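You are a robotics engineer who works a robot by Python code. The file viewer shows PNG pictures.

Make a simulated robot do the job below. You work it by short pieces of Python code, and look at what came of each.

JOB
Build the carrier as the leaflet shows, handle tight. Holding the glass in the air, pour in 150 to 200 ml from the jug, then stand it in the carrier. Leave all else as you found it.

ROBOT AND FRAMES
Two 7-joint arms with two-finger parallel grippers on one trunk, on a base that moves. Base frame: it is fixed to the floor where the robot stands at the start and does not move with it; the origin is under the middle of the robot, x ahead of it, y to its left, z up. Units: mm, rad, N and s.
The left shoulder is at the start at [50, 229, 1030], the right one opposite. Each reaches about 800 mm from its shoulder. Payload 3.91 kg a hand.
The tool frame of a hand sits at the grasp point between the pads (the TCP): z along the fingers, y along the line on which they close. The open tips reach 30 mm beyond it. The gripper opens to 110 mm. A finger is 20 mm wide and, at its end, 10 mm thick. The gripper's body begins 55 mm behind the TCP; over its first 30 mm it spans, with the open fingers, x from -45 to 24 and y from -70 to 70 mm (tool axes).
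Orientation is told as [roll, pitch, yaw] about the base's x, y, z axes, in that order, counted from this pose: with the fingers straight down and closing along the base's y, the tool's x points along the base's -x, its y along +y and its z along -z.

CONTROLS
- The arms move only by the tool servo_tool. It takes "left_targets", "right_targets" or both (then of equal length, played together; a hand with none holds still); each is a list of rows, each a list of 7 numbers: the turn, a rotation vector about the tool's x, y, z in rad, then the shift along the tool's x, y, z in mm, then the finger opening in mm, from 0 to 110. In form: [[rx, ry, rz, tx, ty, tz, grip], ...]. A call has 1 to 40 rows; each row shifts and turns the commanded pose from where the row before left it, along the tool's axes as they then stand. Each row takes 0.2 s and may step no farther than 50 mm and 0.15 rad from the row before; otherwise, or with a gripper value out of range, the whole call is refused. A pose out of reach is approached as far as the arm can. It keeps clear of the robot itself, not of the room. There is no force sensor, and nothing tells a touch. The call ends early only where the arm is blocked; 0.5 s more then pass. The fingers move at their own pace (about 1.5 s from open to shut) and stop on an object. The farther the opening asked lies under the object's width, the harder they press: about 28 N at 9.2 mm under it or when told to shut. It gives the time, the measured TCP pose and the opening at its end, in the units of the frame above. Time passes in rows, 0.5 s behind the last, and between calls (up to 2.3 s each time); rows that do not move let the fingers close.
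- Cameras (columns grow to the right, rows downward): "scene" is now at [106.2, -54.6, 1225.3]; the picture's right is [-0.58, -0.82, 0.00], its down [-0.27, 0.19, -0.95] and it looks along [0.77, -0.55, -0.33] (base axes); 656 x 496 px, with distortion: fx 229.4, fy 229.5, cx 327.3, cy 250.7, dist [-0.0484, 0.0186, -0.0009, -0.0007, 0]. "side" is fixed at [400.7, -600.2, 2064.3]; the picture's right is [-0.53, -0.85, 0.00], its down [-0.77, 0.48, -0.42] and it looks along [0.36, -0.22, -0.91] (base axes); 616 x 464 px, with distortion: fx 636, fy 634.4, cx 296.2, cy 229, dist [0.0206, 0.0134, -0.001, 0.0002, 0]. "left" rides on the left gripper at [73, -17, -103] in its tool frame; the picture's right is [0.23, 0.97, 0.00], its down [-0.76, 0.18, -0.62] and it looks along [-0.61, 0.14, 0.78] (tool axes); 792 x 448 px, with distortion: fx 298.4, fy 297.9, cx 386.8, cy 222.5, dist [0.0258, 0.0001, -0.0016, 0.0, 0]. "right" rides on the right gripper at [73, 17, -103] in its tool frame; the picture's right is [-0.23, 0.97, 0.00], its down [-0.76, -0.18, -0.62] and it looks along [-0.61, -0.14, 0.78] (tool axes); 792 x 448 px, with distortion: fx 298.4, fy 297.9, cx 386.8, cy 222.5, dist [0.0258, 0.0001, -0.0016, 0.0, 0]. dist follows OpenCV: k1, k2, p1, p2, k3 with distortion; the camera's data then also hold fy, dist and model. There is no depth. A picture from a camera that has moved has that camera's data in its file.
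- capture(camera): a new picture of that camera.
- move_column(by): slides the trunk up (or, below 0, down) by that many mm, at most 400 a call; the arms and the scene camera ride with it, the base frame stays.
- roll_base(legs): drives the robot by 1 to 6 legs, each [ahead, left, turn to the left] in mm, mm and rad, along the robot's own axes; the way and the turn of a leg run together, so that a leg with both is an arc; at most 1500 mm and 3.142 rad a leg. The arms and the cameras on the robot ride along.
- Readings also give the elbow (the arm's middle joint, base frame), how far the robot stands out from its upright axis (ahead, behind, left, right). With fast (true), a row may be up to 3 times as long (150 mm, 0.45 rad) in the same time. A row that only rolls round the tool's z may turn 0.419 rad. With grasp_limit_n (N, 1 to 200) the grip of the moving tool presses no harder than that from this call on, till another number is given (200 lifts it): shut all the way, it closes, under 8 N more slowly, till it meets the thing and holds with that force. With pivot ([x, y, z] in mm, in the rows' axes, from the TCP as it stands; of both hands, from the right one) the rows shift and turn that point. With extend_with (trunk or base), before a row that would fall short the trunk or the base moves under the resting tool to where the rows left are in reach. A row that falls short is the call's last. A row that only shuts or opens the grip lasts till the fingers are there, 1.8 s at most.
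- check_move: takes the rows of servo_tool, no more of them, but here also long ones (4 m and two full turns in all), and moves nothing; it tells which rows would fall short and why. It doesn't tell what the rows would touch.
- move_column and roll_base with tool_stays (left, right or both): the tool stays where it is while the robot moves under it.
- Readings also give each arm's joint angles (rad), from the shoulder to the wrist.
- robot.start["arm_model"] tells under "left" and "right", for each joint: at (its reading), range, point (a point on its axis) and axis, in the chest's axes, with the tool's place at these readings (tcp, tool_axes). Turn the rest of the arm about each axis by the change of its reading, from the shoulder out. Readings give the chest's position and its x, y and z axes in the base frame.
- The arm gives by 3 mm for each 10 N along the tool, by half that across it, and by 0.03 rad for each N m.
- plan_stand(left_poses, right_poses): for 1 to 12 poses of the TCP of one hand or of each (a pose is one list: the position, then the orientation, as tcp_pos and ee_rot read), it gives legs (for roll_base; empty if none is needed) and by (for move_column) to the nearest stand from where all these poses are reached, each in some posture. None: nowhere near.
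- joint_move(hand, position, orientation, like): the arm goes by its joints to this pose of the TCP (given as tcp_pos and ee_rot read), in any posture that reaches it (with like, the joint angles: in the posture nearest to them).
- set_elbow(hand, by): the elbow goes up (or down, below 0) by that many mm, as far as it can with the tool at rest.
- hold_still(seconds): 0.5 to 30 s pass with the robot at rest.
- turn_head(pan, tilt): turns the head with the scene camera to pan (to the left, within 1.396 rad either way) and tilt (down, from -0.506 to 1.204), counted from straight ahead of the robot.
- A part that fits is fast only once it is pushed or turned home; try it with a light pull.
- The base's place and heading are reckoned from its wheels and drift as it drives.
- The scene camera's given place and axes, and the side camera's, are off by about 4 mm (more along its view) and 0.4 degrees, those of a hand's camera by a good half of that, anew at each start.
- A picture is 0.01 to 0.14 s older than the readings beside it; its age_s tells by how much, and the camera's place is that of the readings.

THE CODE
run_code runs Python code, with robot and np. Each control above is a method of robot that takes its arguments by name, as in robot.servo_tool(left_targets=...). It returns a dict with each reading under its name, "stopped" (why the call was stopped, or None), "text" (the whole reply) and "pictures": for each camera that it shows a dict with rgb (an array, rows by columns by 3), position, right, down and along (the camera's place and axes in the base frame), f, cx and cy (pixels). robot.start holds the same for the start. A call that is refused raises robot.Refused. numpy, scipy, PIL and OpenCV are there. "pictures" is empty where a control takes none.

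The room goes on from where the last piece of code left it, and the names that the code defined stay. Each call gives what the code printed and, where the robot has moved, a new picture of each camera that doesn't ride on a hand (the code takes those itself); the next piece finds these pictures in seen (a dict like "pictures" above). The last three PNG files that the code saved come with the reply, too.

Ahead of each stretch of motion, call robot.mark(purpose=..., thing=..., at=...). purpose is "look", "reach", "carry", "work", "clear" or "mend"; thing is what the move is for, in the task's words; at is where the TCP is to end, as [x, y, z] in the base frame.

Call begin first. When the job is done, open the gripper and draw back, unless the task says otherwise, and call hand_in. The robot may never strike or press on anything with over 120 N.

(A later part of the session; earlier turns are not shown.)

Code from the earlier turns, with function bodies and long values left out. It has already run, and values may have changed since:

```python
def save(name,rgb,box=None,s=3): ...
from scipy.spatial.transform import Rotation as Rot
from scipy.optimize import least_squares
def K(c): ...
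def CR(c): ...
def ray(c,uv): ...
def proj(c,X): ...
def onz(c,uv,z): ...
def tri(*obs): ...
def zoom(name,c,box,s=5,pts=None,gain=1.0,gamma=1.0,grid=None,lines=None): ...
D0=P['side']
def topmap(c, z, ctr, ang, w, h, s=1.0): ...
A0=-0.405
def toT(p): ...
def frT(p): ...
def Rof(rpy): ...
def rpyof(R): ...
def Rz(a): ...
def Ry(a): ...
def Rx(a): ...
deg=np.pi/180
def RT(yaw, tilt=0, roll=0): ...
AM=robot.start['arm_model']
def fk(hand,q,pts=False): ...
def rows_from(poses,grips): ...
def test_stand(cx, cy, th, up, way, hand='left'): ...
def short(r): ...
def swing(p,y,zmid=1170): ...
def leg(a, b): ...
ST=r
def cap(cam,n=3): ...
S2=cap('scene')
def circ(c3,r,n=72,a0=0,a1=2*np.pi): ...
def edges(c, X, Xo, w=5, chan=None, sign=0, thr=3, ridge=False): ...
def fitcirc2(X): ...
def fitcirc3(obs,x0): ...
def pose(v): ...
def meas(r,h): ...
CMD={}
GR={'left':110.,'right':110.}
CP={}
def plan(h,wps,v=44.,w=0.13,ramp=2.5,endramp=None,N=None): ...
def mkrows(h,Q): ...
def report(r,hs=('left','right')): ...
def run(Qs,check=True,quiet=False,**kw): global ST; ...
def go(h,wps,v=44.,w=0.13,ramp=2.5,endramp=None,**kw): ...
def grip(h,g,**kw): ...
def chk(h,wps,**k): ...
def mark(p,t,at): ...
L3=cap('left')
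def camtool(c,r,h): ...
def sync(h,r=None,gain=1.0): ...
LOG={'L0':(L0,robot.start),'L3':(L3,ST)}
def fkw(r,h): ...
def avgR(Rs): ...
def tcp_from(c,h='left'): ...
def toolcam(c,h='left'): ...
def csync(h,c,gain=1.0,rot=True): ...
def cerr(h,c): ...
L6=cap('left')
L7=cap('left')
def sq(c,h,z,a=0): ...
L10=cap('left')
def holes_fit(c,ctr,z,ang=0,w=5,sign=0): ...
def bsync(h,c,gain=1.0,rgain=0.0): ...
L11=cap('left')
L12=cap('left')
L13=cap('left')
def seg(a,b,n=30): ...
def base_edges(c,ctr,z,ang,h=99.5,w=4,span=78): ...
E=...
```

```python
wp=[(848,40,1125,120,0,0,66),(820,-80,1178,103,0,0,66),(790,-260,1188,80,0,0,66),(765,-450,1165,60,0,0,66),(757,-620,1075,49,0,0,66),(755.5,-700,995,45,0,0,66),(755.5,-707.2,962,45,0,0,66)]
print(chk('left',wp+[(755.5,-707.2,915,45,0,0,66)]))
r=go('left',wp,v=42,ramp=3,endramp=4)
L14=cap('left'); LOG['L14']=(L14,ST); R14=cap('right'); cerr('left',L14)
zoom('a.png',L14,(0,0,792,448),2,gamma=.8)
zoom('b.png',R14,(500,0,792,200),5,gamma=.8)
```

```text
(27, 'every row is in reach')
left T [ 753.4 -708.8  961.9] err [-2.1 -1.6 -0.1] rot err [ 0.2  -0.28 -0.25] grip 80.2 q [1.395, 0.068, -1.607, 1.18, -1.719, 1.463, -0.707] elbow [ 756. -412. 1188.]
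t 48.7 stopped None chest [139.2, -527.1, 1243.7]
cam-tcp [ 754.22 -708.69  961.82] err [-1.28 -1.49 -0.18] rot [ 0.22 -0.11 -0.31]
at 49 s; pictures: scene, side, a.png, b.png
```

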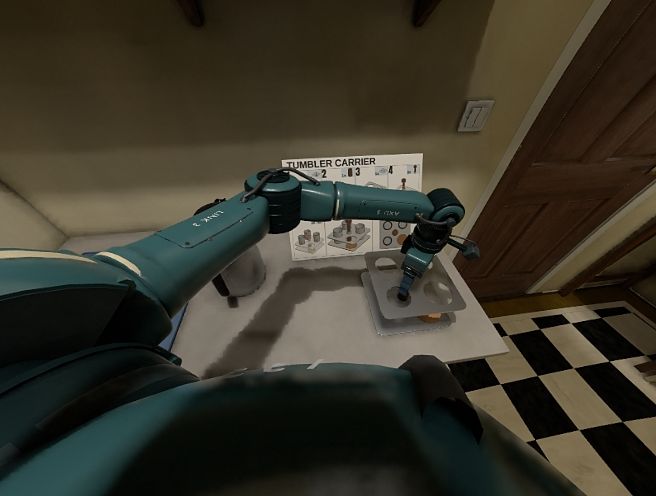

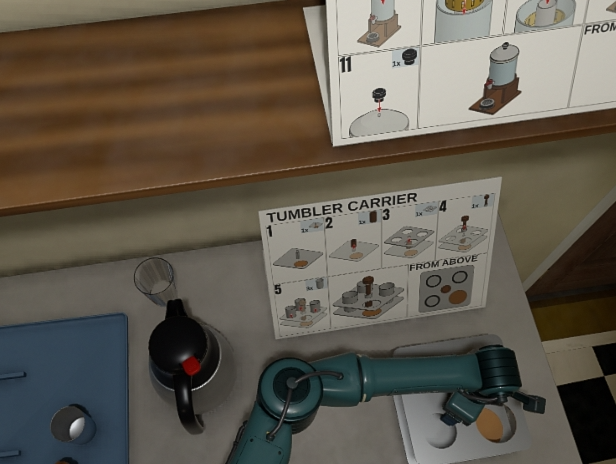

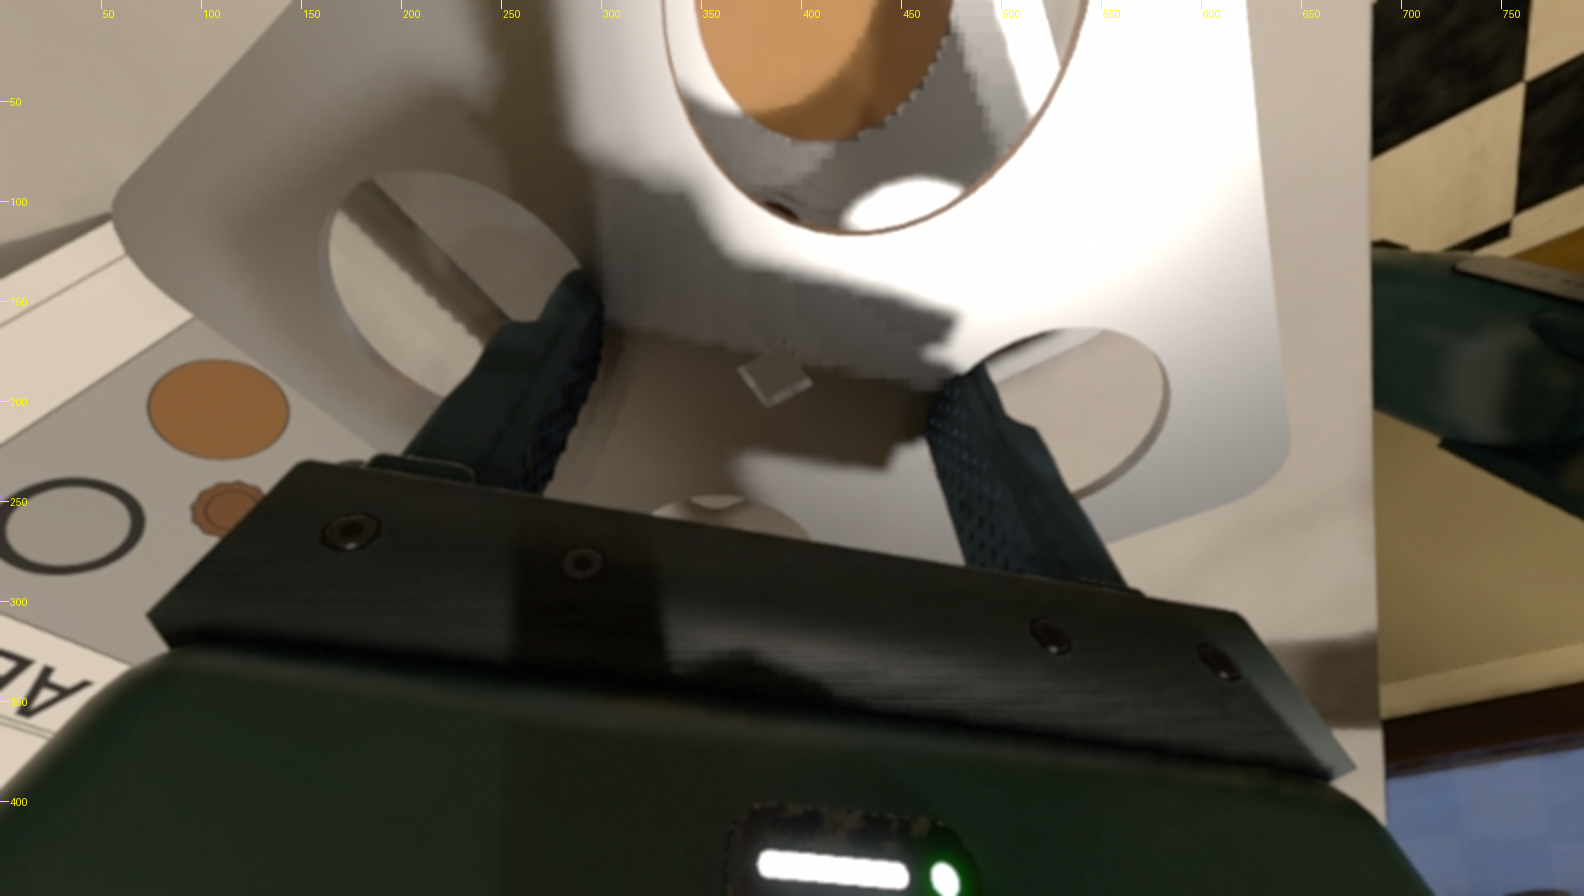

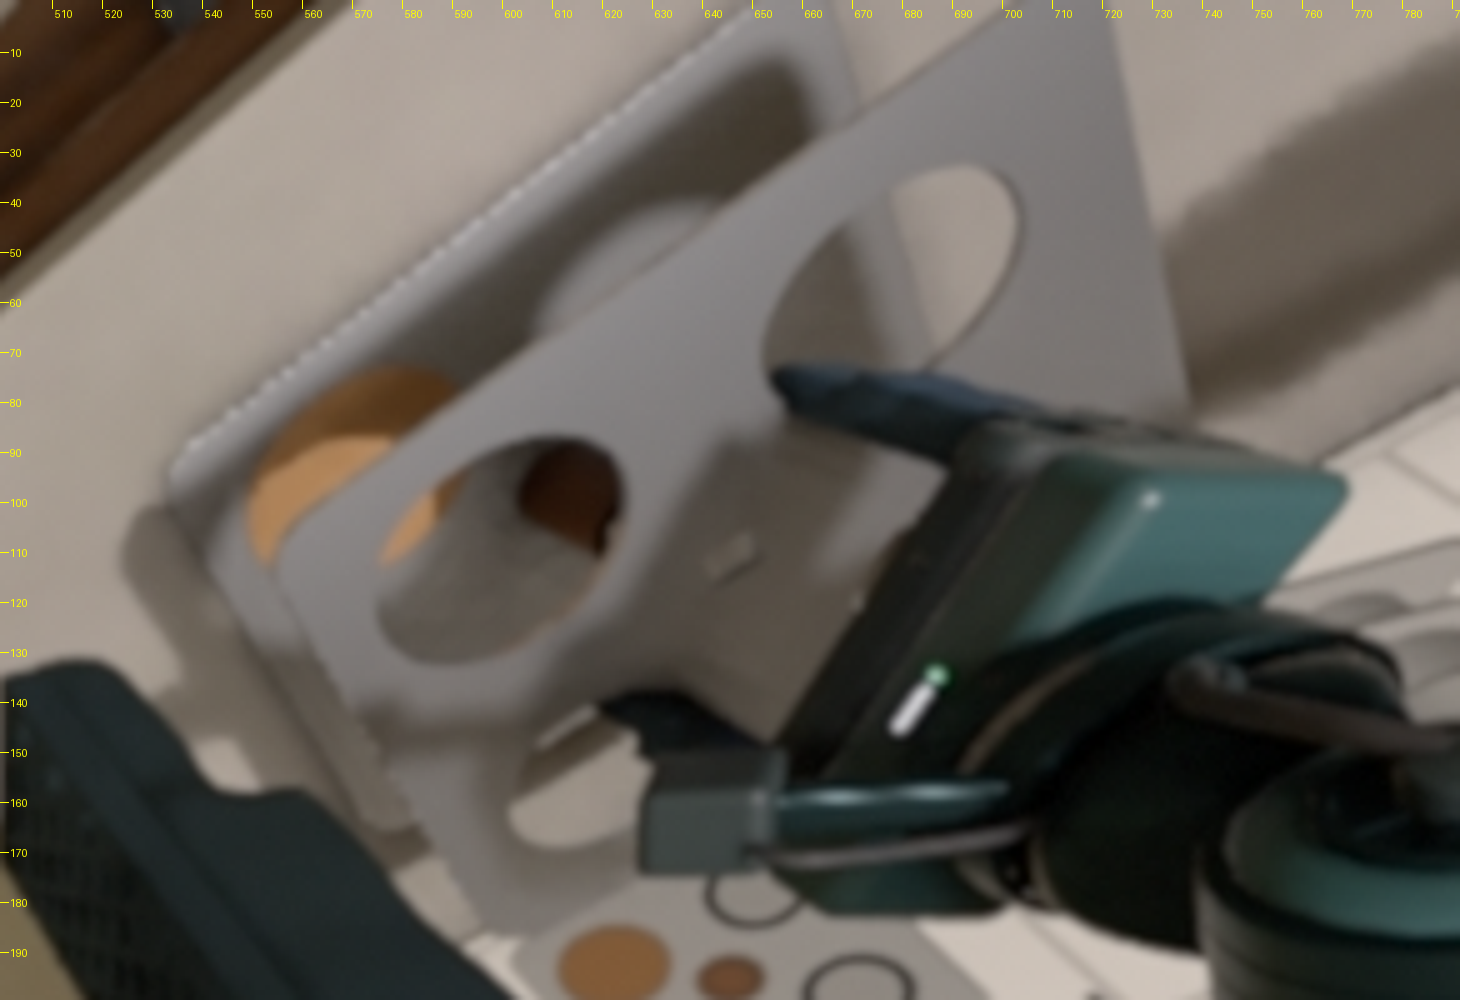

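```python
c0=frT((706.5,-756.5,856.5))
def cork(c,z=856.5,c0=c0,w=7):
    e=edges(c,circ(c0,35.6,120),circ(c0,38,120),w=w,chan=(1,0,-1),sign=-1,thr=6); f,m=fitcirc2(onz(c,e,z)); return toT(f),m,e
f,m,e=cork(L14); print('cork',f.round(2),m,len(e))
def plate_pose(c,x0=None,show=False):
    t=toolcam(c); x=np.array([0,0,18.5,0,0,0.]) if x0 is None else x0
    d=68.8
    def W(X,x): return X@Rot.from_rotvec(x[3:]).as_matrix().T+x[:3]
    parts=[]
    # outer edges (tool frame, plate turned 45 deg): near-side hole edges and outer edges
    for ang in (45,-45,135,-135):
        Rk=Rz(ang*deg); X=seg((99.2,-75,0),(99.2,75,0),40)@Rk.T; Xo=seg((102,-75,0),(102,75,0),40)@Rk.T
        parts.append(('l',Rk,edges(t,W(X,x),W(Xo,x),w=3.5,thr=2.5)))
    for cc,rr,a0,a1 in (((0,-d,0),28.5,-0.5,1.2),((0,d,0),28.5,-1.1,0.6),((-d,0,0),28.5,-1,1)):
        parts.append(('c',(np.array(cc),rr),edges(t,W(circ(cc,rr,30,a0,a1),x),W(circ(cc,rr+2,30,a0,a1),x),w=3.5,thr=2.5)))
    def loc(e,x):
        R=Rot.from_rotvec(x[3:]).as_matrix(); o=R.T@(t['position']-x[:3]); dd=ray(t,e)@R; return o+dd*(-o[2]/dd[:,2])[:,None]
    sqc=np.array([(367.7,184.2),(391.3,171.6),(406.4,192.3),(383.3,203.6)])
    def res(x):
        o=[]
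        for k,g,e in parts:
            if len(e)<3: continue
            X=loc(e,x); o.append((X@g)[:,0]-99.2 if k=='l' else np.hypot(*(X-g[0])[:,:2].T)-g[1])
        return np.concatenate(o)
    f=least_squares(res,x,loss='cauchy',f_scale=.2)
    return f.x,np.median(abs(f.fun)),np.vstack([p[2] for p in parts if len(p[2])])
for nm,c in (('L12',L12),('L13',L13),('L14',L14)):
    x,m,ee=plate_pose(c); print(nm,x[:3].round(2),(x[3:]/deg).round(2),round(m,3))
t=toolcam(L14); X=onz(t,np.array([(367.7,184.2),(391.3,171.6),(406.4,192.3),(383.3,203.6)]),x[2]); print(X.round(2),X.mean(0))
p,R=tcp_from(L14); print('plate centre',toT(p+R@x[:3]).round(2),'post',(f[:2]+48.65).round(2))
Rp=Rz(-A0)@R@Rot.from_rotvec(x[3:]).as_matrix(); print('normal',Rp[:,2].round(4),'yaw',np.degrees(np.arctan2(-Rp[1,0],-Rp[0,0])))
zoom('a.png',L14,(30,0,680,290),2.4,pts=np.vstack([e,ee]),gamma=.8)
```

```text
cork [ 707.41 -758.05   35.57] 0.07012623939996132 59
L12 [-0.39  0.08 17.5 ] [-0.23 -0.21  0.06] 0.064
L13 [-0.3   0.16 17.65] [-0.29 -0.11  0.07] 0.053
L14 [-0.12  0.24 17.66] [-0.25 -0.18  0.14] 0.062
[[-0.33 -9.29 17.66]
 [ 8.58 -0.15 17.66]
 [-0.53  9.45 17.66]
 [-9.41  0.2  17.66]] [-0.42395911  0.05369321 17.65659603]
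plate centre [ 754.17 -708.36  944.17] post [ 756.06 -709.4 ]
normal [ 0.0011  0.0092 -1.    ] yaw 44.54961884545332
at 49 s; pictures: a.png
```

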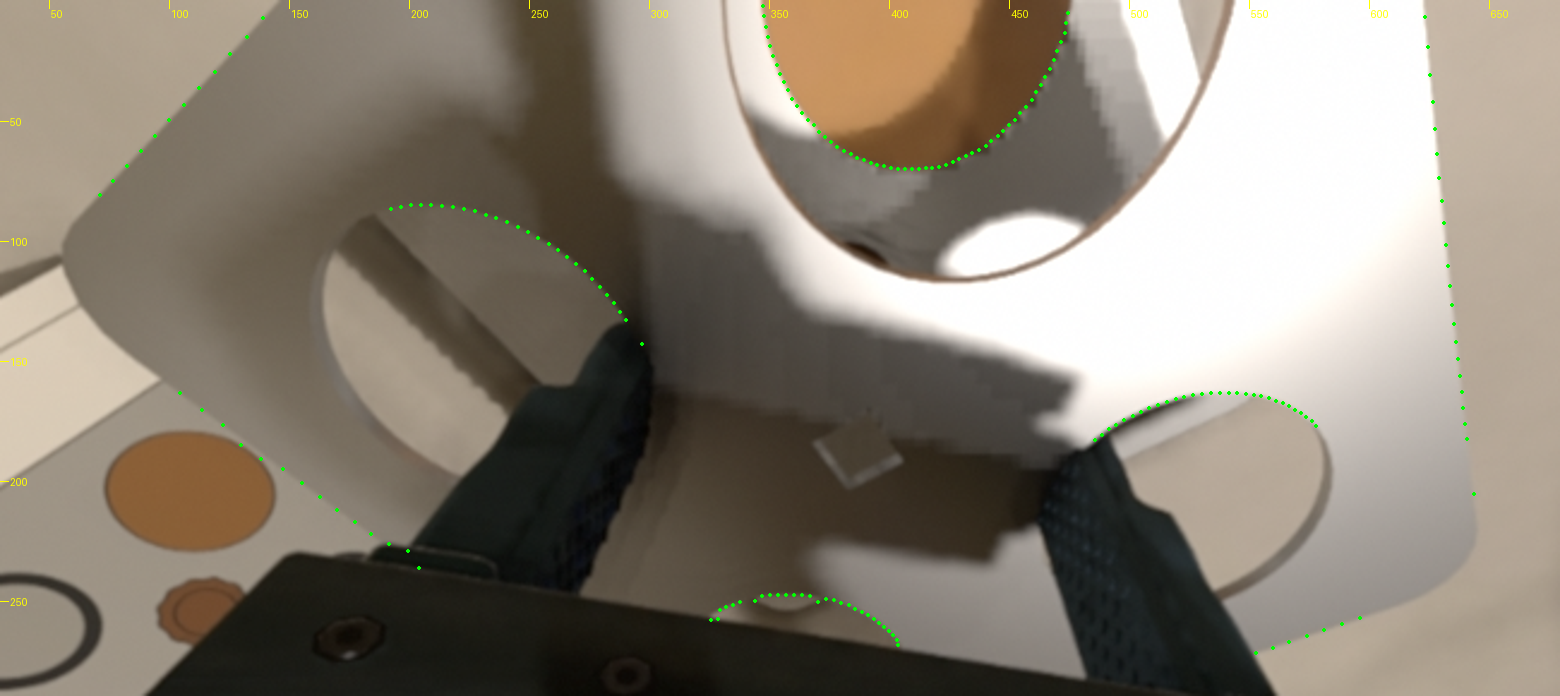

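```python
tx,ty=755.5+1.8,-707.2-0.9
r=go('left',[(tx,ty,948,45.45,0,0,66),(tx,ty,930,45.45,0,0,66)],v=9,ramp=1.5,endramp=2)
L15=cap('left'); LOG['L15']=(L15,ST); R15=cap('right'); cerr('left',L15)
f,m,e=cork(L15); x,m,ee=plate_pose(L15,x); p,R=tcp_from(L15); print(x[:3].round(2),(x[3:]/deg).round(2))
print('cork',f.round(2),'plate centre',toT(p+R@x[:3]).round(2),'post',(f[:2]+48.65).round(2))
Rp=Rz(-A0)@R@Rot.from_rotvec(x[3:]).as_matrix(); print('normal',Rp[:,2].round(4),'yaw',np.degrees(np.arctan2(-Rp[1,0],-Rp[0,0])))
zoom('a.png',L15,(355,155,420,220),16,gamma=.6)
```

```text
left T [ 755.3 -709.8  930.1] err [-2.  -1.7  0.1] rot err [ 0.28 -0.12 -0.19] grip 80.2 q [1.344, 0.051, -1.635, 1.131, -1.749, 1.41, -0.721] elbow [ 753. -412. 1171.]
t 50.3 stopped None chest [139.2, -527.1, 1243.7]
cam-tcp [ 755.41 -708.32  929.3 ] err [-1.89 -0.22 -0.7 ] rot [ 0.17 -0.17 -0.19]
[-0.2   0.09 17.75] [-0.42 -0.04  0.13]
cork [ 707.3  -757.48   35.49] plate centre [ 755.55 -708.06  911.56] post [ 755.95 -708.83]
normal [-0.0017  0.0085 -1.    ] yaw 45.12694392474531
at 50 s; pictures: scene, side, a.png
```

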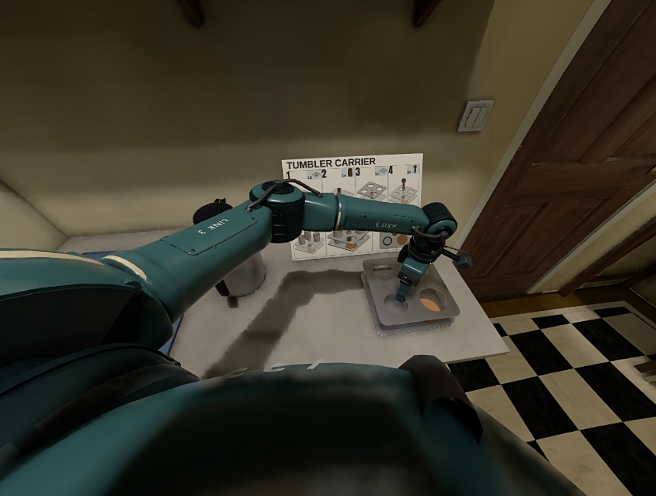

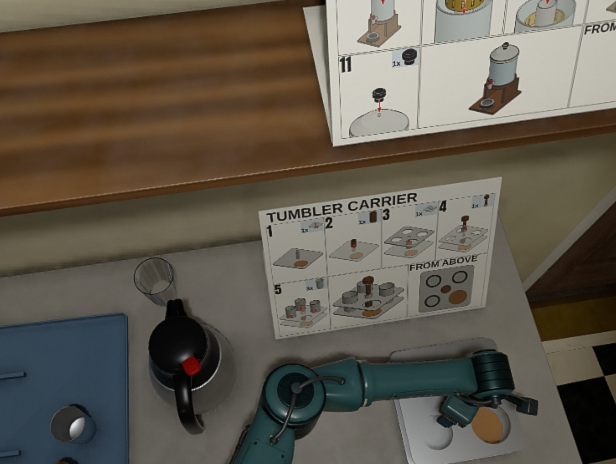

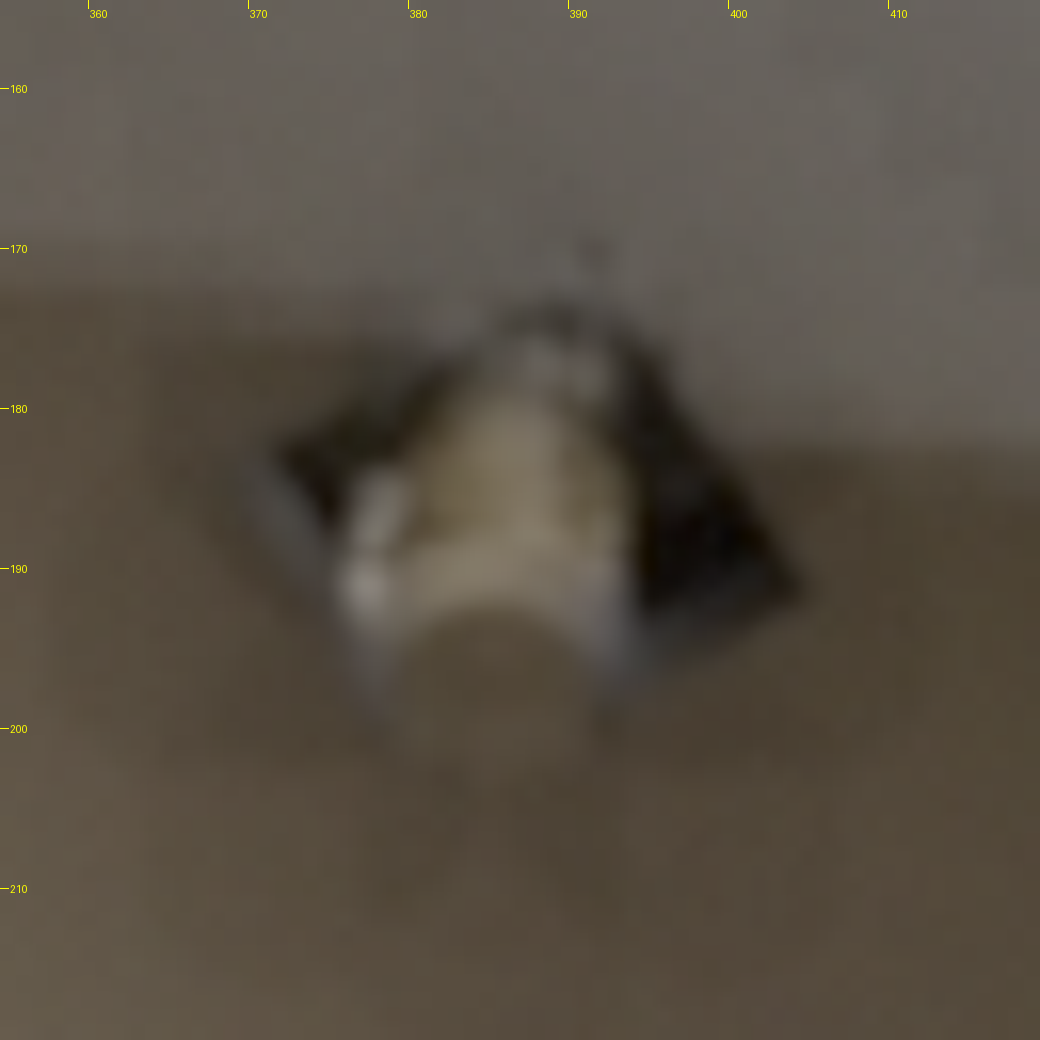

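```python
tx+=0.45; ty-=0.75
r=go('left',[(tx,ty,928.5,45.4,0,0,66),(tx,ty,921.5,45.4,0,0,66)],v=2.2,ramp=1,endramp=1)
L16=cap('left'); LOG['L16']=(L16,ST); R16=cap('right'); cerr('left',L16)
f,m,e=cork(L16); x,m,ee=plate_pose(L16,x); p,R=tcp_from(L16); print(x[:3].round(2),(x[3:]/deg).round(2))
print('cork',f.round(2),'plate centre',toT(p+R@x[:3]).round(2),'post',(f[:2]+48.65).round(2))
zoom('a.png',L16,(355,160,420,225),16,gamma=.6)
```

```text
left T [ 756.9 -709.6  922.9] err [-0.8 -0.7  1.4] rot err [ 0.04 -0.2  -0.19] grip 80.2 q [1.333, 0.044, -1.639, 1.112, -1.754, 1.398, -0.73] elbow [ 751. -416. 1169.]
t 51.5 stopped None chest [138.9, -526.8, 1243.8]
cam-tcp [ 755.83 -708.73  923.72] err [-1.92  0.12  2.22] rot [ 0.14 -0.09 -0.1 ]
[-0.17  0.1  17.66] [-0.35 -0.11  0.12]
cork [ 707.   -756.95   35.7 ] plate centre [ 755.91 -708.49  906.06] post [ 755.65 -708.3 ]
at 52 s; pictures: scene, side, a.png
```

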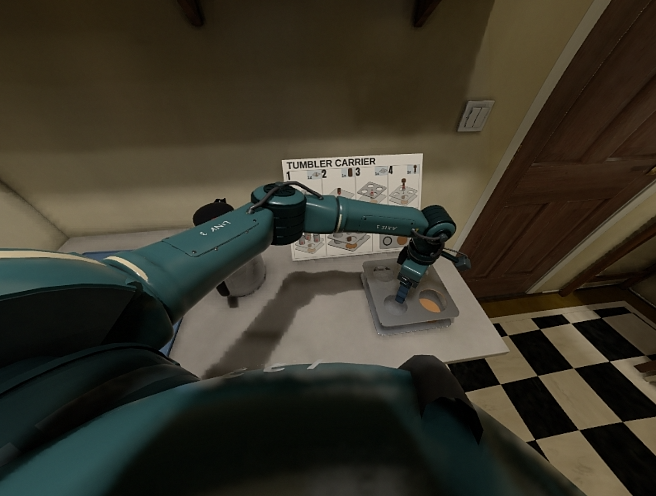

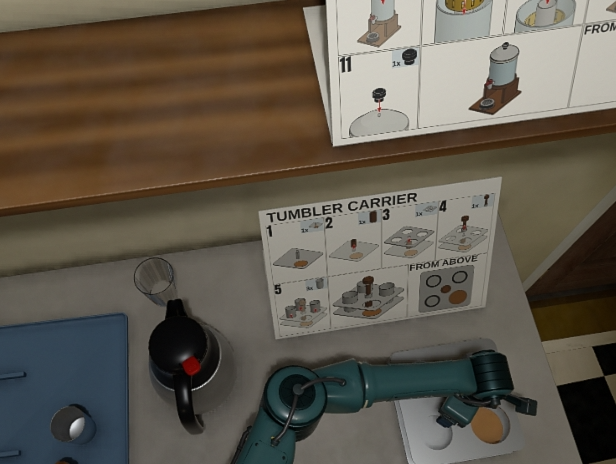

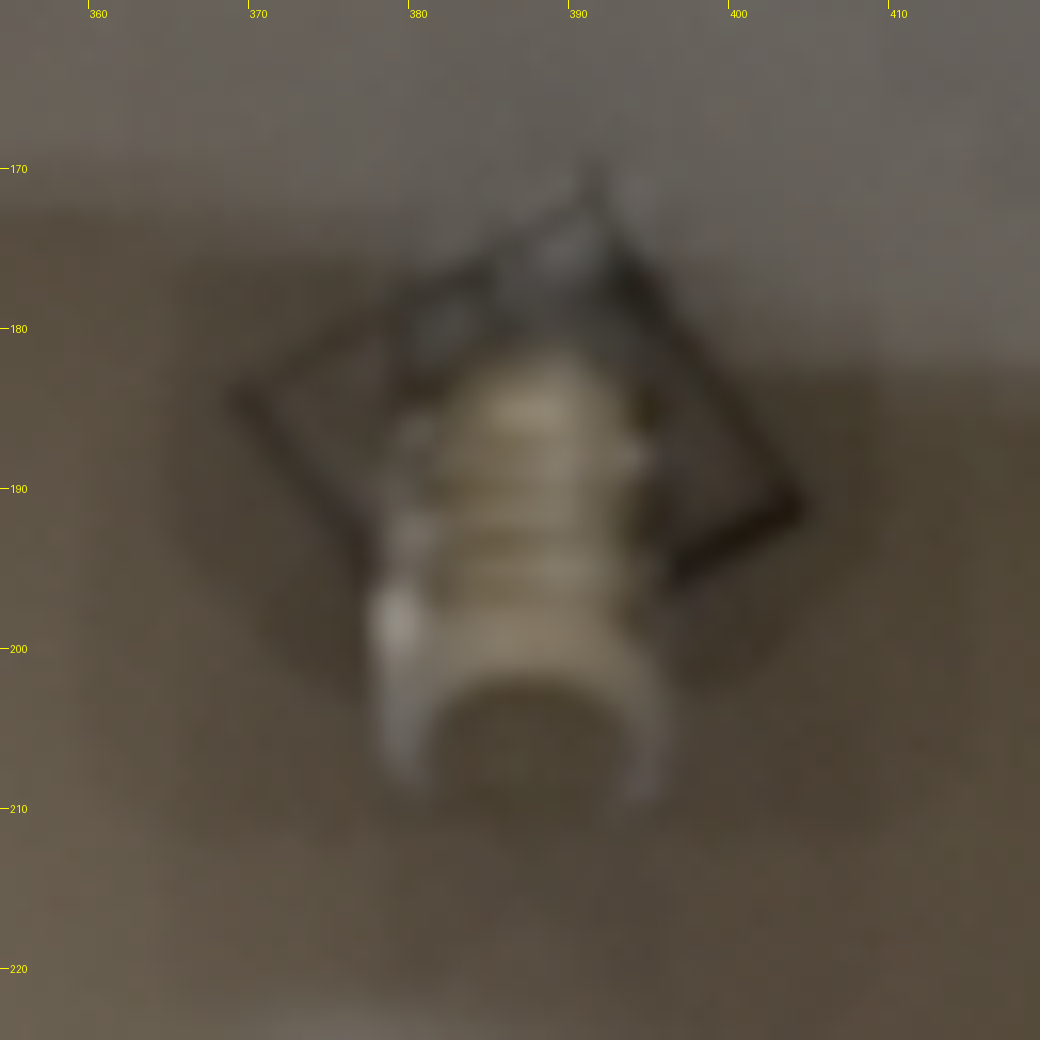

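```python
mark('clear','holed plate',(756,-708,990))
r=grip('left',102)
L17=cap('left'); LOG['L17']=(L17,ST); cerr('left',L17)
x,m,ee=plate_pose(L17,x); p,R=tcp_from(L17); Rp=Rz(-A0)@R@Rot.from_rotvec(x[3:]).as_matrix()
print('plate centre',toT(p+R@x[:3]).round(2),'normal',Rp[:,2].round(4),'yaw',np.degrees(np.arctan2(-Rp[1,0],-Rp[0,0])))
print('knob top',tri((L3,(661.5,123.5)),(L10,(783,182))),toT(tri((L3,(661.5,123.5)),(L10,(783,182)))[0]))
print('ferrule top',toT(tri((L3,(580,82.5)),(L10,(668.5,126)),(L13,(676,105)))[0]))
zoom('a.png',L10,(610,80,792,220),8,gamma=.7)
zoom('b.png',L17,(0,0,792,448),2,gamma=.8)
```

```text
left T [ 755.8 -709.5  921. ] err [-2.  -0.6 -0.5] rot err [ 0.04 -0.28 -0.02] grip 102.2 q [1.332, 0.044, -1.642, 1.11, -1.756, 1.395, -0.731] elbow [ 752. -414. 1167.]
t 52.3 stopped None chest [139.1, -527.0, 1243.7]
cam-tcp [ 756.78 -709.34  921.87] err [-0.97 -0.49  0.37] rot [ 0.18 -0.25 -0.17]
plate centre [ 756.9  -708.93  906.06] normal [-1.e-04  5.e-03 -1.e+00] yaw 45.094502934795656
knob top (array([ 662.2, -317.5,  956.8]), [array([-2.2, -1.3]), array([0.8, 2.2])]) [733.73056382 -30.89578798 956.8       ]
ferrule top [735.0042831  -31.32896138 868.4       ]
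at 52 s; pictures: scene, side, a.png, b.png
```

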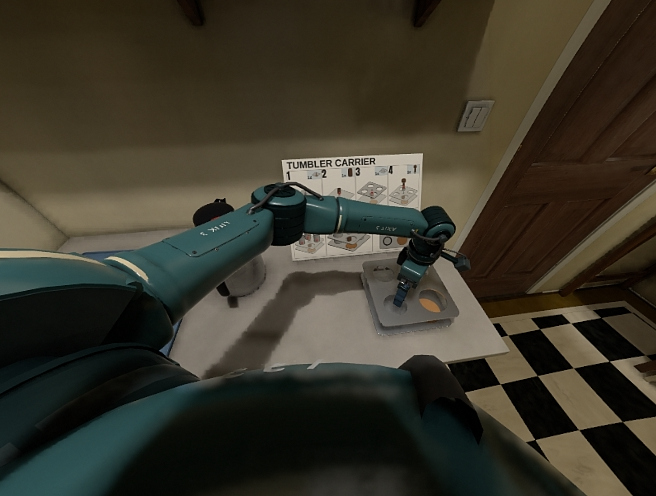

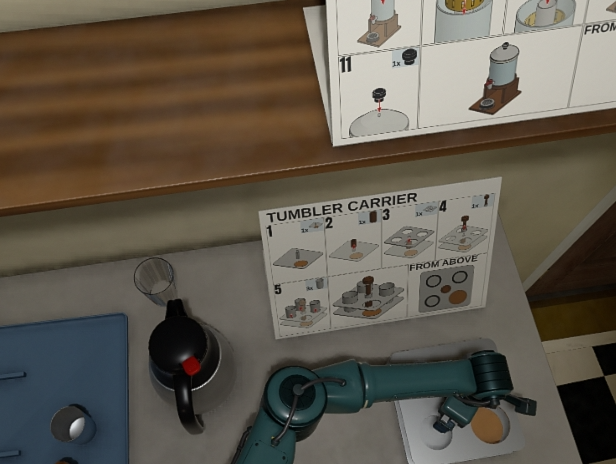

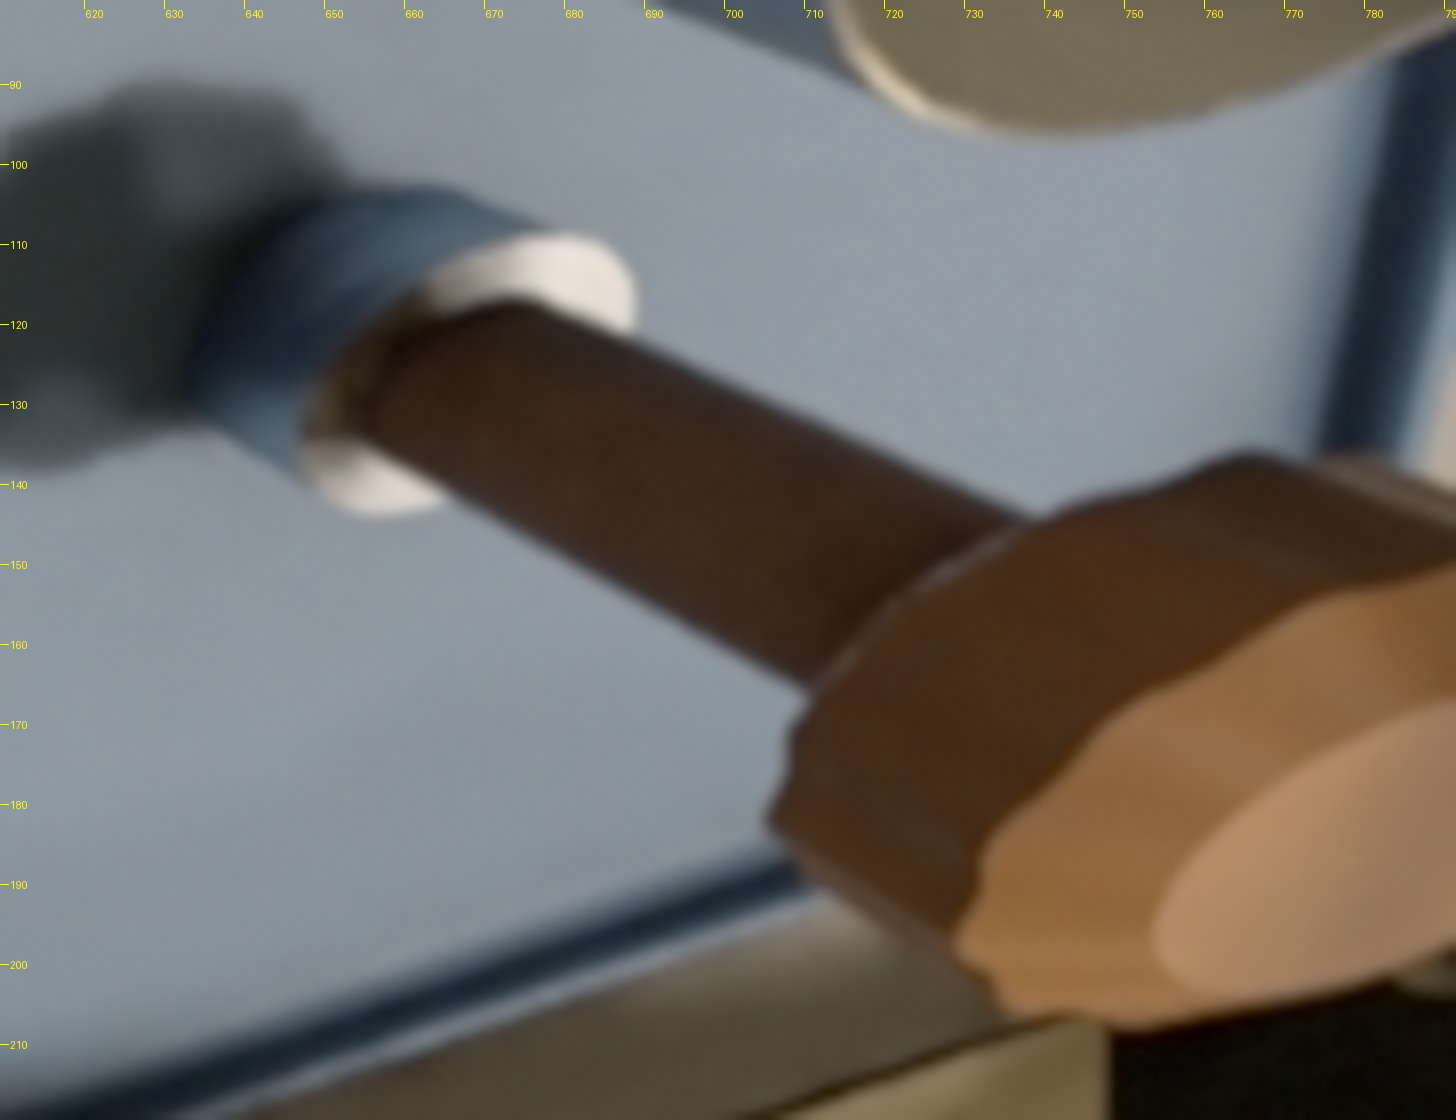

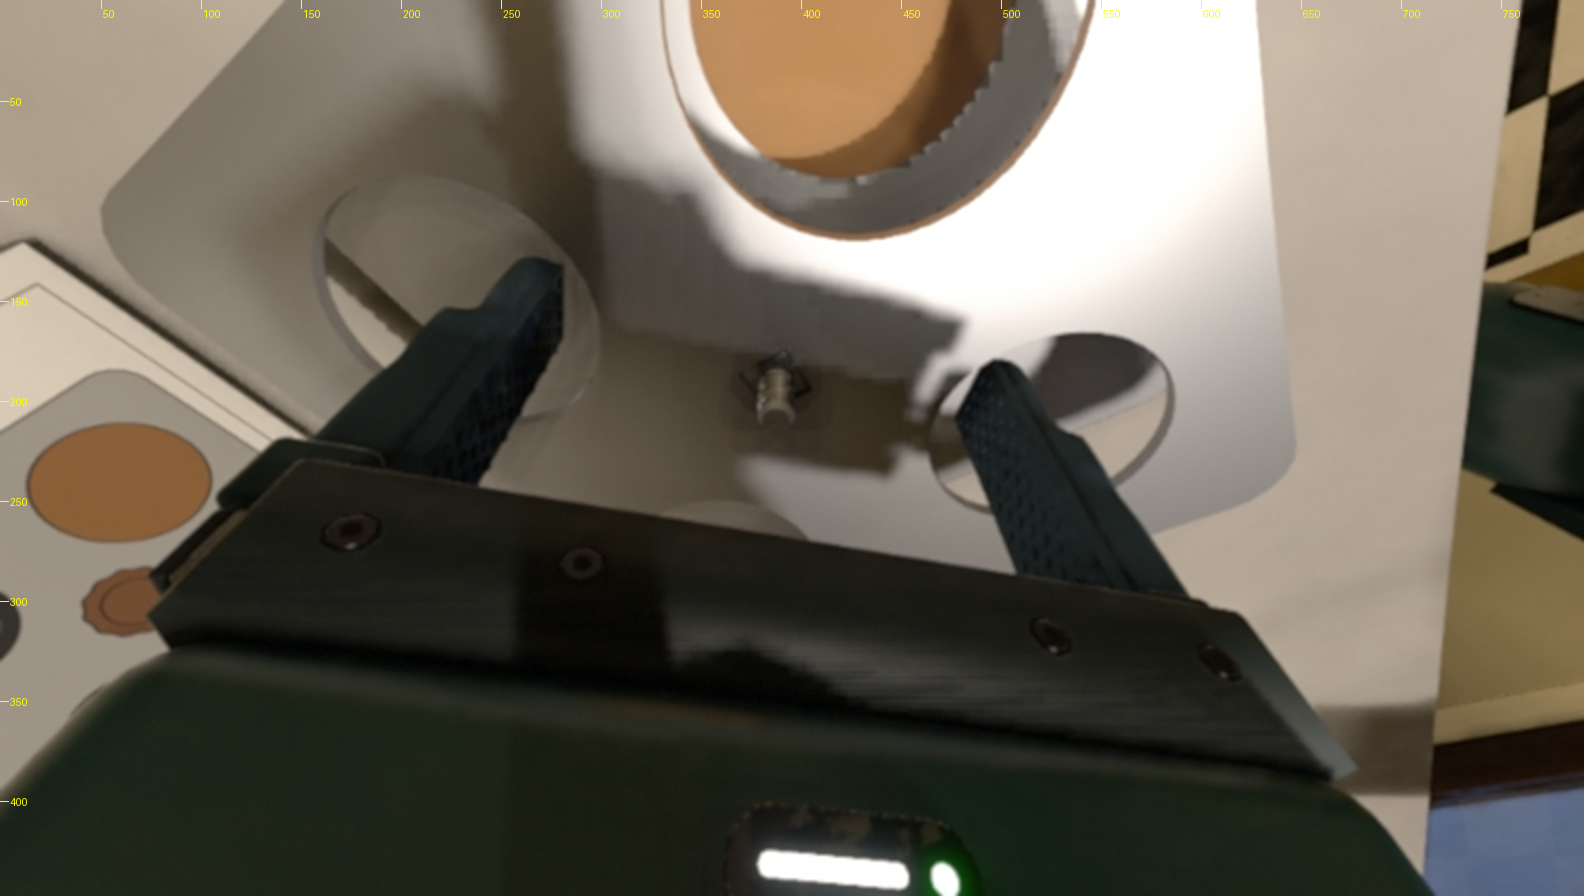

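```python
wl=[(757,-708,985,45.4,0,0,100),(750,-630,1085,62,0,0,90),(748,-460,1160,100,0,0,75),(755,-260,1175,140,0,0,70),(742,-90,1120,172,0,0,66),(735,-35,1040,180,0,0,64)]
print(chk('left',wl+[(734.5,-31,940,180,0,0,64),(734.5,-31,1080,185,0,0,0),(725,-130,1200,198,0,0,0),(715,-260,1225,210,0,0,0),(725,-420,1205,225,0,0,0),(750,-640,1110,240,0,0,0),(756,-708.5,1040,245,0,0,0),(756,-708.5,1000,245,0,0,0)]))
def along(v,d): 
    v=np.array(v,float); R=Rz(-A0)@RT(*v[3:6]); o=v.copy(); o[:3]+=R[:,2]*d; return o
for tilt in (35,45,55):
    g=(699,-797.9,913,0,tilt,0,44)
    print(tilt,chk('right',[(520,-860,1130,-12,tilt*.6,0,70),along(g,-70),g]))
def ik(h,p,R,q0,sw=None):
    C=np.array(ST['chest axes']).T; pl=C.T@(p-ST['chest position']); Rl=C.T@R; rg=np.array(AM[h]['range'])
    def res(q):
        T,RR=fk(h,q); return np.r_[(T-pl)/100,Rot.from_matrix(RR@Rl.T).as_rotvec(),0.01*(q-q0)]
    f=least_squares(res,np.clip(q0,rg[:,0]+1e-3,rg[:,1]-1e-3),bounds=(rg[:,0],rg[:,1])); return f.x,np.linalg.norm(f.fun[:6])
print(ik('right',*pose((699,-797.9,913,0,45,0)),np.array(ST['right_joint angles'])))
```

```text
(40, 'left hand would fall short: row 35, 36, 37, 38, 39, 40 (row 35: joint 1, 2 at its end (1 is at the shoulder); short by 41.0 mm and 0.035 rad; another posture of the arm reaches the last pose; with extend_with the robot looks for a place from which the rows are in reach)')
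35 (14, 'right hand would fall short: row 12, 13, 14 (row 12: joint 1, 2 at its end (1 is at the shoulder); short by 18.0 mm and 0.0 rad; another posture of the arm reaches the last pose; with extend_with the robot looks for a place from which the rows are in reach)')
45 (14, 'right hand would fall short: row 11, 12, 13 (row 11: joint 1, 5 at its end (1 is at the shoulder); short by 23.0 mm and 0.017 rad; another posture of the arm reaches the last pose; with extend_with the robot looks for a place from which the rows are in reach)')
55 (15, 'right hand would fall short: row 11, 12, 13, 14 (row 11: joint 1, 5 at its end (1 is at the shoulder); short by 41.0 mm and 0.07 rad; another posture of the arm reaches the last pose; with extend_with the robot looks for a place from which the rows are in reach)')
(array([-1.15192   ,  2.56563   ,  0.40219205,  1.86355911, -1.17083319,
       -0.11043259, -3.00197   ]), np.float64(0.5162341475539963))
at 52 s; pictures: scene, side
```

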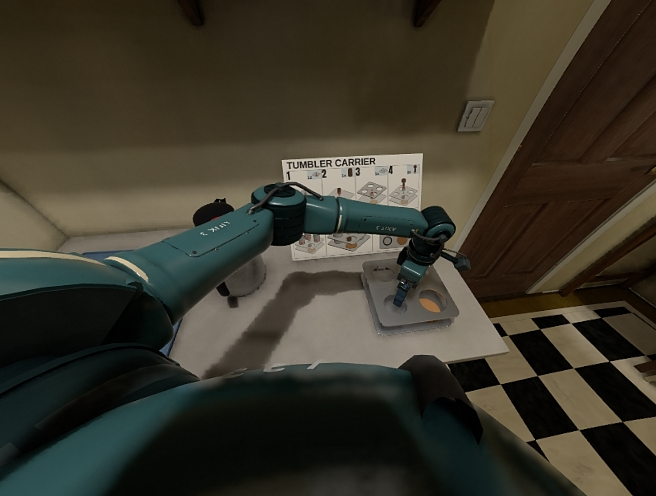

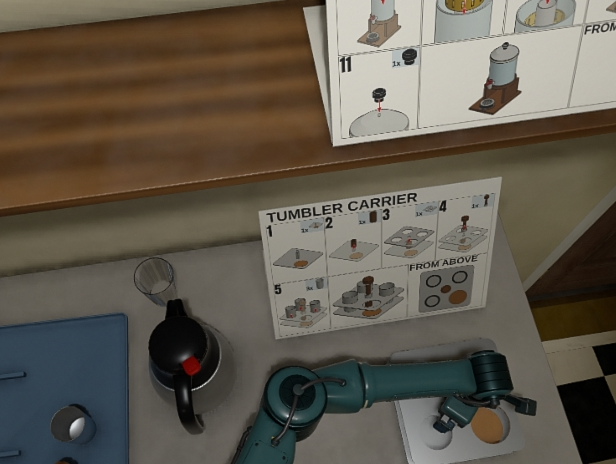

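```python
def c2(h,w,**k):
    n,t=chk(h,w,**k); return t[:150]
for tilt in (35,45,55):
  for roll in (0,180,-180):
    for yaw in (0,):
      g=(699,-797.9,913,yaw,tilt,roll,44)
      for nm,pre in (('low',[(420,-960,1120,-35,10,roll*.3,90),(480,-910,1010,-25,tilt*.7,roll*.7,70)]),('out',[(380,-1000,1130,-45,10,roll*.3,90),(470,-940,1000,-25,tilt*.7,roll*.7,70)])):
        print(tilt,roll,nm,c2('right',pre+[along(g,-70),g]))
for nm,mid in dict(a=[(725,-130,1130,198,0,0,0),(702,-260,1130,210,0,0,0),(720,-420,1130,225,0,0,0)],b=[(760,-110,1190,198,0,0,0),(800,-260,1225,210,0,0,0),(770,-430,1200,225,0,0,0)],c=[(715,-130,1090,198,0,0,0),(700,-260,1100,210,0,0,0),(720,-420,1100,225,0,0,0)]).items():
    print(nm,c2('left',wl+[(734.5,-31,940,180,0,0,64),(734.5,-31,1060,185,0,0,0)]+mid+[(750,-640,1090,240,0,0,0),(756,-708.5,1040,245,0,0,0),(756,-708.5,1000,245,0,0,0)]))
```

```text
35 0 low every row is in reach
35 0 out every row is in reach
35 180 low every row is in reach
35 180 out every row is in reach
35 -180 low right hand would fall short: row 5, 6, 7, 8, 9, 10, 11, 12, 13, 14, 15, 16, 17, 18, 19, 20, 21, 22, 23, 24, 25, 26, 27, 28, 29, 30, 31 (row 5: joint 7
35 -180 out right hand would fall short: row 4, 5, 6, 7, 8, 9, 10, 11, 12, 13, 14, 15, 16, 17, 18, 19, 20, 21, 22, 23, 24, 25, 26, 27, 28, 29, 30, 31 (row 4: join
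45 0 low every row is in reach
45 0 out every row is in reach
45 180 low every row is in reach
45 180 out every row is in reach
45 -180 low right hand would fall short: row 5, 6, 7, 8, 9, 10, 11, 12, 13, 14, 15, 16, 17, 18, 19, 20, 21, 22, 23, 24, 25, 26, 27, 28, 29, 30, 31 (row 5: joint 7
45 -180 out right hand would fall short: row 4, 5, 6, 7, 8, 9, 10, 11, 12, 13, 14, 15, 16, 17, 18, 19, 20, 21, 22, 23, 24, 25, 26, 27, 28, 29, 30, 31 (row 4: join
55 0 low every row is in reach
55 0 out every row is in reach
55 180 low every row is in reach
55 180 out every row is in reach
55 -180 low right hand would fall short: row 5, 6, 7, 8, 9, 10, 11, 12, 13, 14, 15, 16, 17, 18, 19, 20, 21, 22, 23, 24, 25, 26, 27, 28, 29, 30, 31 (row 5: joint 7
55 -180 out right hand would fall short: row 5, 6, 7, 8, 9, 10, 11, 12, 13, 14, 15, 16, 17, 18, 19, 20, 21, 22, 23, 24, 25, 26, 27, 28, 29, 30, 31, 32, 34 (row 5:
a left hand would fall short: row 29, 30 (row 29: joint 4 at its end (1 is at the shoulder); short by 43.0 mm and 0.07 rad; another posture of the arm r
b left hand would fall short: row 35, 36, 37, 38, 39, 40 (row 35: joint 1, 2 at its end (1 is at the shoulder); short by 27.0 mm and 0.035 rad; another 
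c left hand would fall short: row 28, 29, 30, 31, 32 (row 28: joint 4 at its end (1 is at the shoulder); short by 38.0 mm and 0.052 rad; another posture
at 52 s; pictures: scene, side
```

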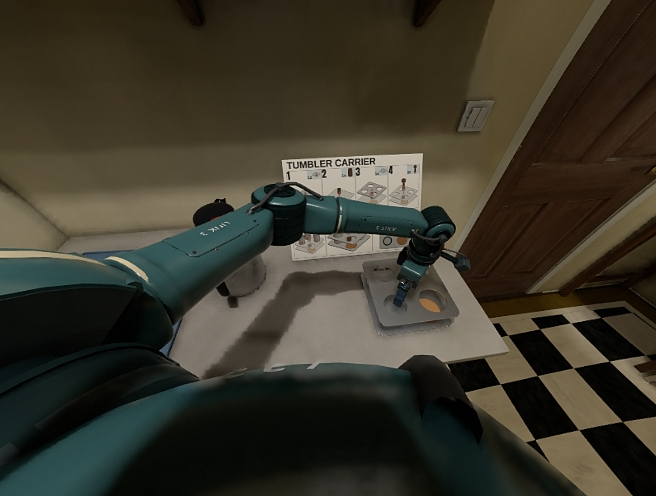

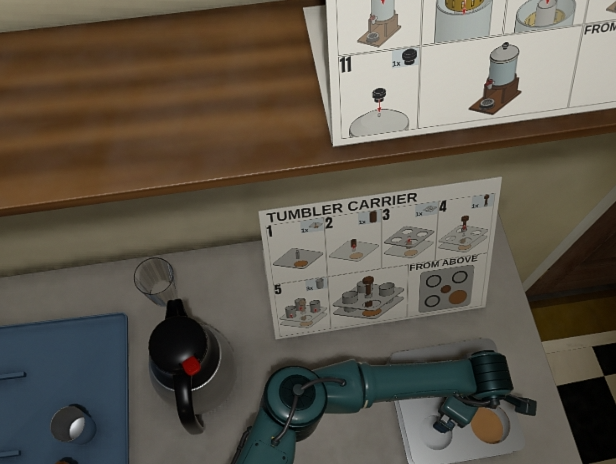

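```python
for X,Z in ((755,1170),(760,1185),(770,1195),(780,1200)):
  for y1,z1 in ((-120,Z-40),(-90,Z-70)):
    mid=[(X-8,y1,z1,198,0,0,0),(X,-260,Z,212,0,0,0),(X-10,-420,Z-20,228,0,0,0)]
    print(X,Z,y1,c2('left',wl+[(734.5,-31,940,180,0,0,64),(735,-33,1030,183,0,0,0)]+mid+[(752,-640,1090,242,0,0,0),(756,-708.5,1040,245,0,0,0),(756,-708.5,1000,245,0,0,0)]))
print('tab',toT(tri((S2,(217,221)),(D0,(191,366)))[0]),'handle arch',toT(tri((S2,(210,252)),(D0,(185,415)))[0]))
```

```text
755 1170 -120 every row is in reach
755 1170 -90 every row is in reach
760 1185 -120 every row is in reach
760 1185 -90 every row is in reach
770 1195 -120 every row is in reach
770 1195 -90 every row is in reach
780 1200 -120 every row is in reach
780 1200 -90 every row is in reach
tab [ 844.08029902 -271.80489105 1102.7       ] handle arch [ 780.53949527 -256.82970296 1073.9       ]
at 52 s; pictures: scene, side
```

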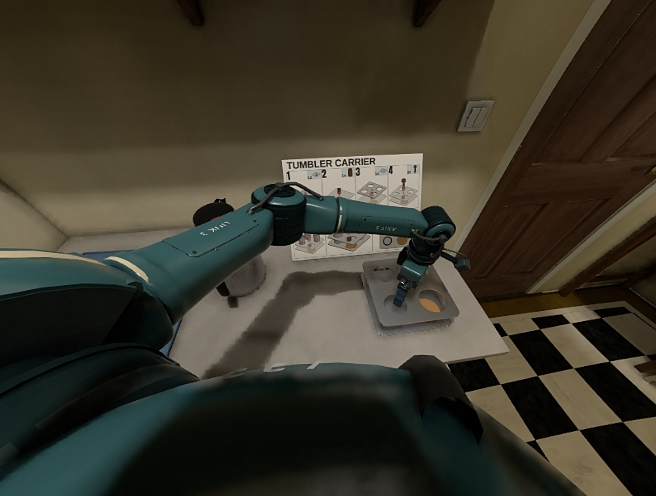

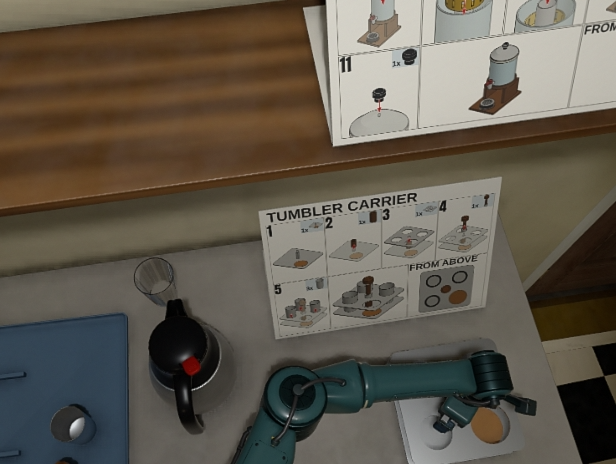

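```python
gR=(699,-797.9,913,0,45,0,44)
Ql=plan('left',wl,endramp=3.5)
Qr=plan('right',[(420,-960,1120,-35,10,0,90),(480,-910,1010,-25,31,0,70),along(gR,-75)],N=len(Ql)-3,ramp=4,endramp=5)
Qr=np.vstack([np.r_[CMD['right'],GR['right']]]*3+[Qr])
print(len(Ql),len(Qr))
mark('reach','handle (left hand); rim of the plate (right hand)',(734.5,-31,940))
r=run({'left':Ql,'right':Qr})
L18=cap('left'); LOG['L18']=(L18,ST); R18=cap('right'); cerr('left',L18); cerr('right',R18)
zoom('a.png',L18,(0,0,792,448),2,gamma=.8)
zoom('b.png',R18,(0,0,792,448),2,gamma=.8)
```

```text
25 25
left T [ 733.5  -36.4 1040.4] err [-1.5 -1.4  0.4] rot err [ 0.06 -0.63 -0.32] grip 64.9 q [1.484, 2.321, -1.59, 2.152, -1.569, 1.461, 0.354] elbow [ 444.   48. 1261.]
right T [ 643.9 -797.9  965.1] err [-2.1 -0.  -0.9] rot err [-0.12  0.08 -0.12] grip 44.9 q [0.354, 0.827, -0.67, 2.166, -2.55, 1.068, -2.73] elbow [ 231. -891. 1048.]
t 57.9 stopped None chest [139.0, -526.7, 1244.6]
cam-tcp [ 735.17  -35.59 1040.1 ] err [ 0.17 -0.59  0.1 ] rot [-0.14 -0.51 -0.28]
cam-tcp [ 643.95 -798.74  966.95] err [-2.02 -0.84  0.92] rot [-0.28 -0.03 -0.25]
at 58 s; pictures: scene, side, a.png, b.png
```

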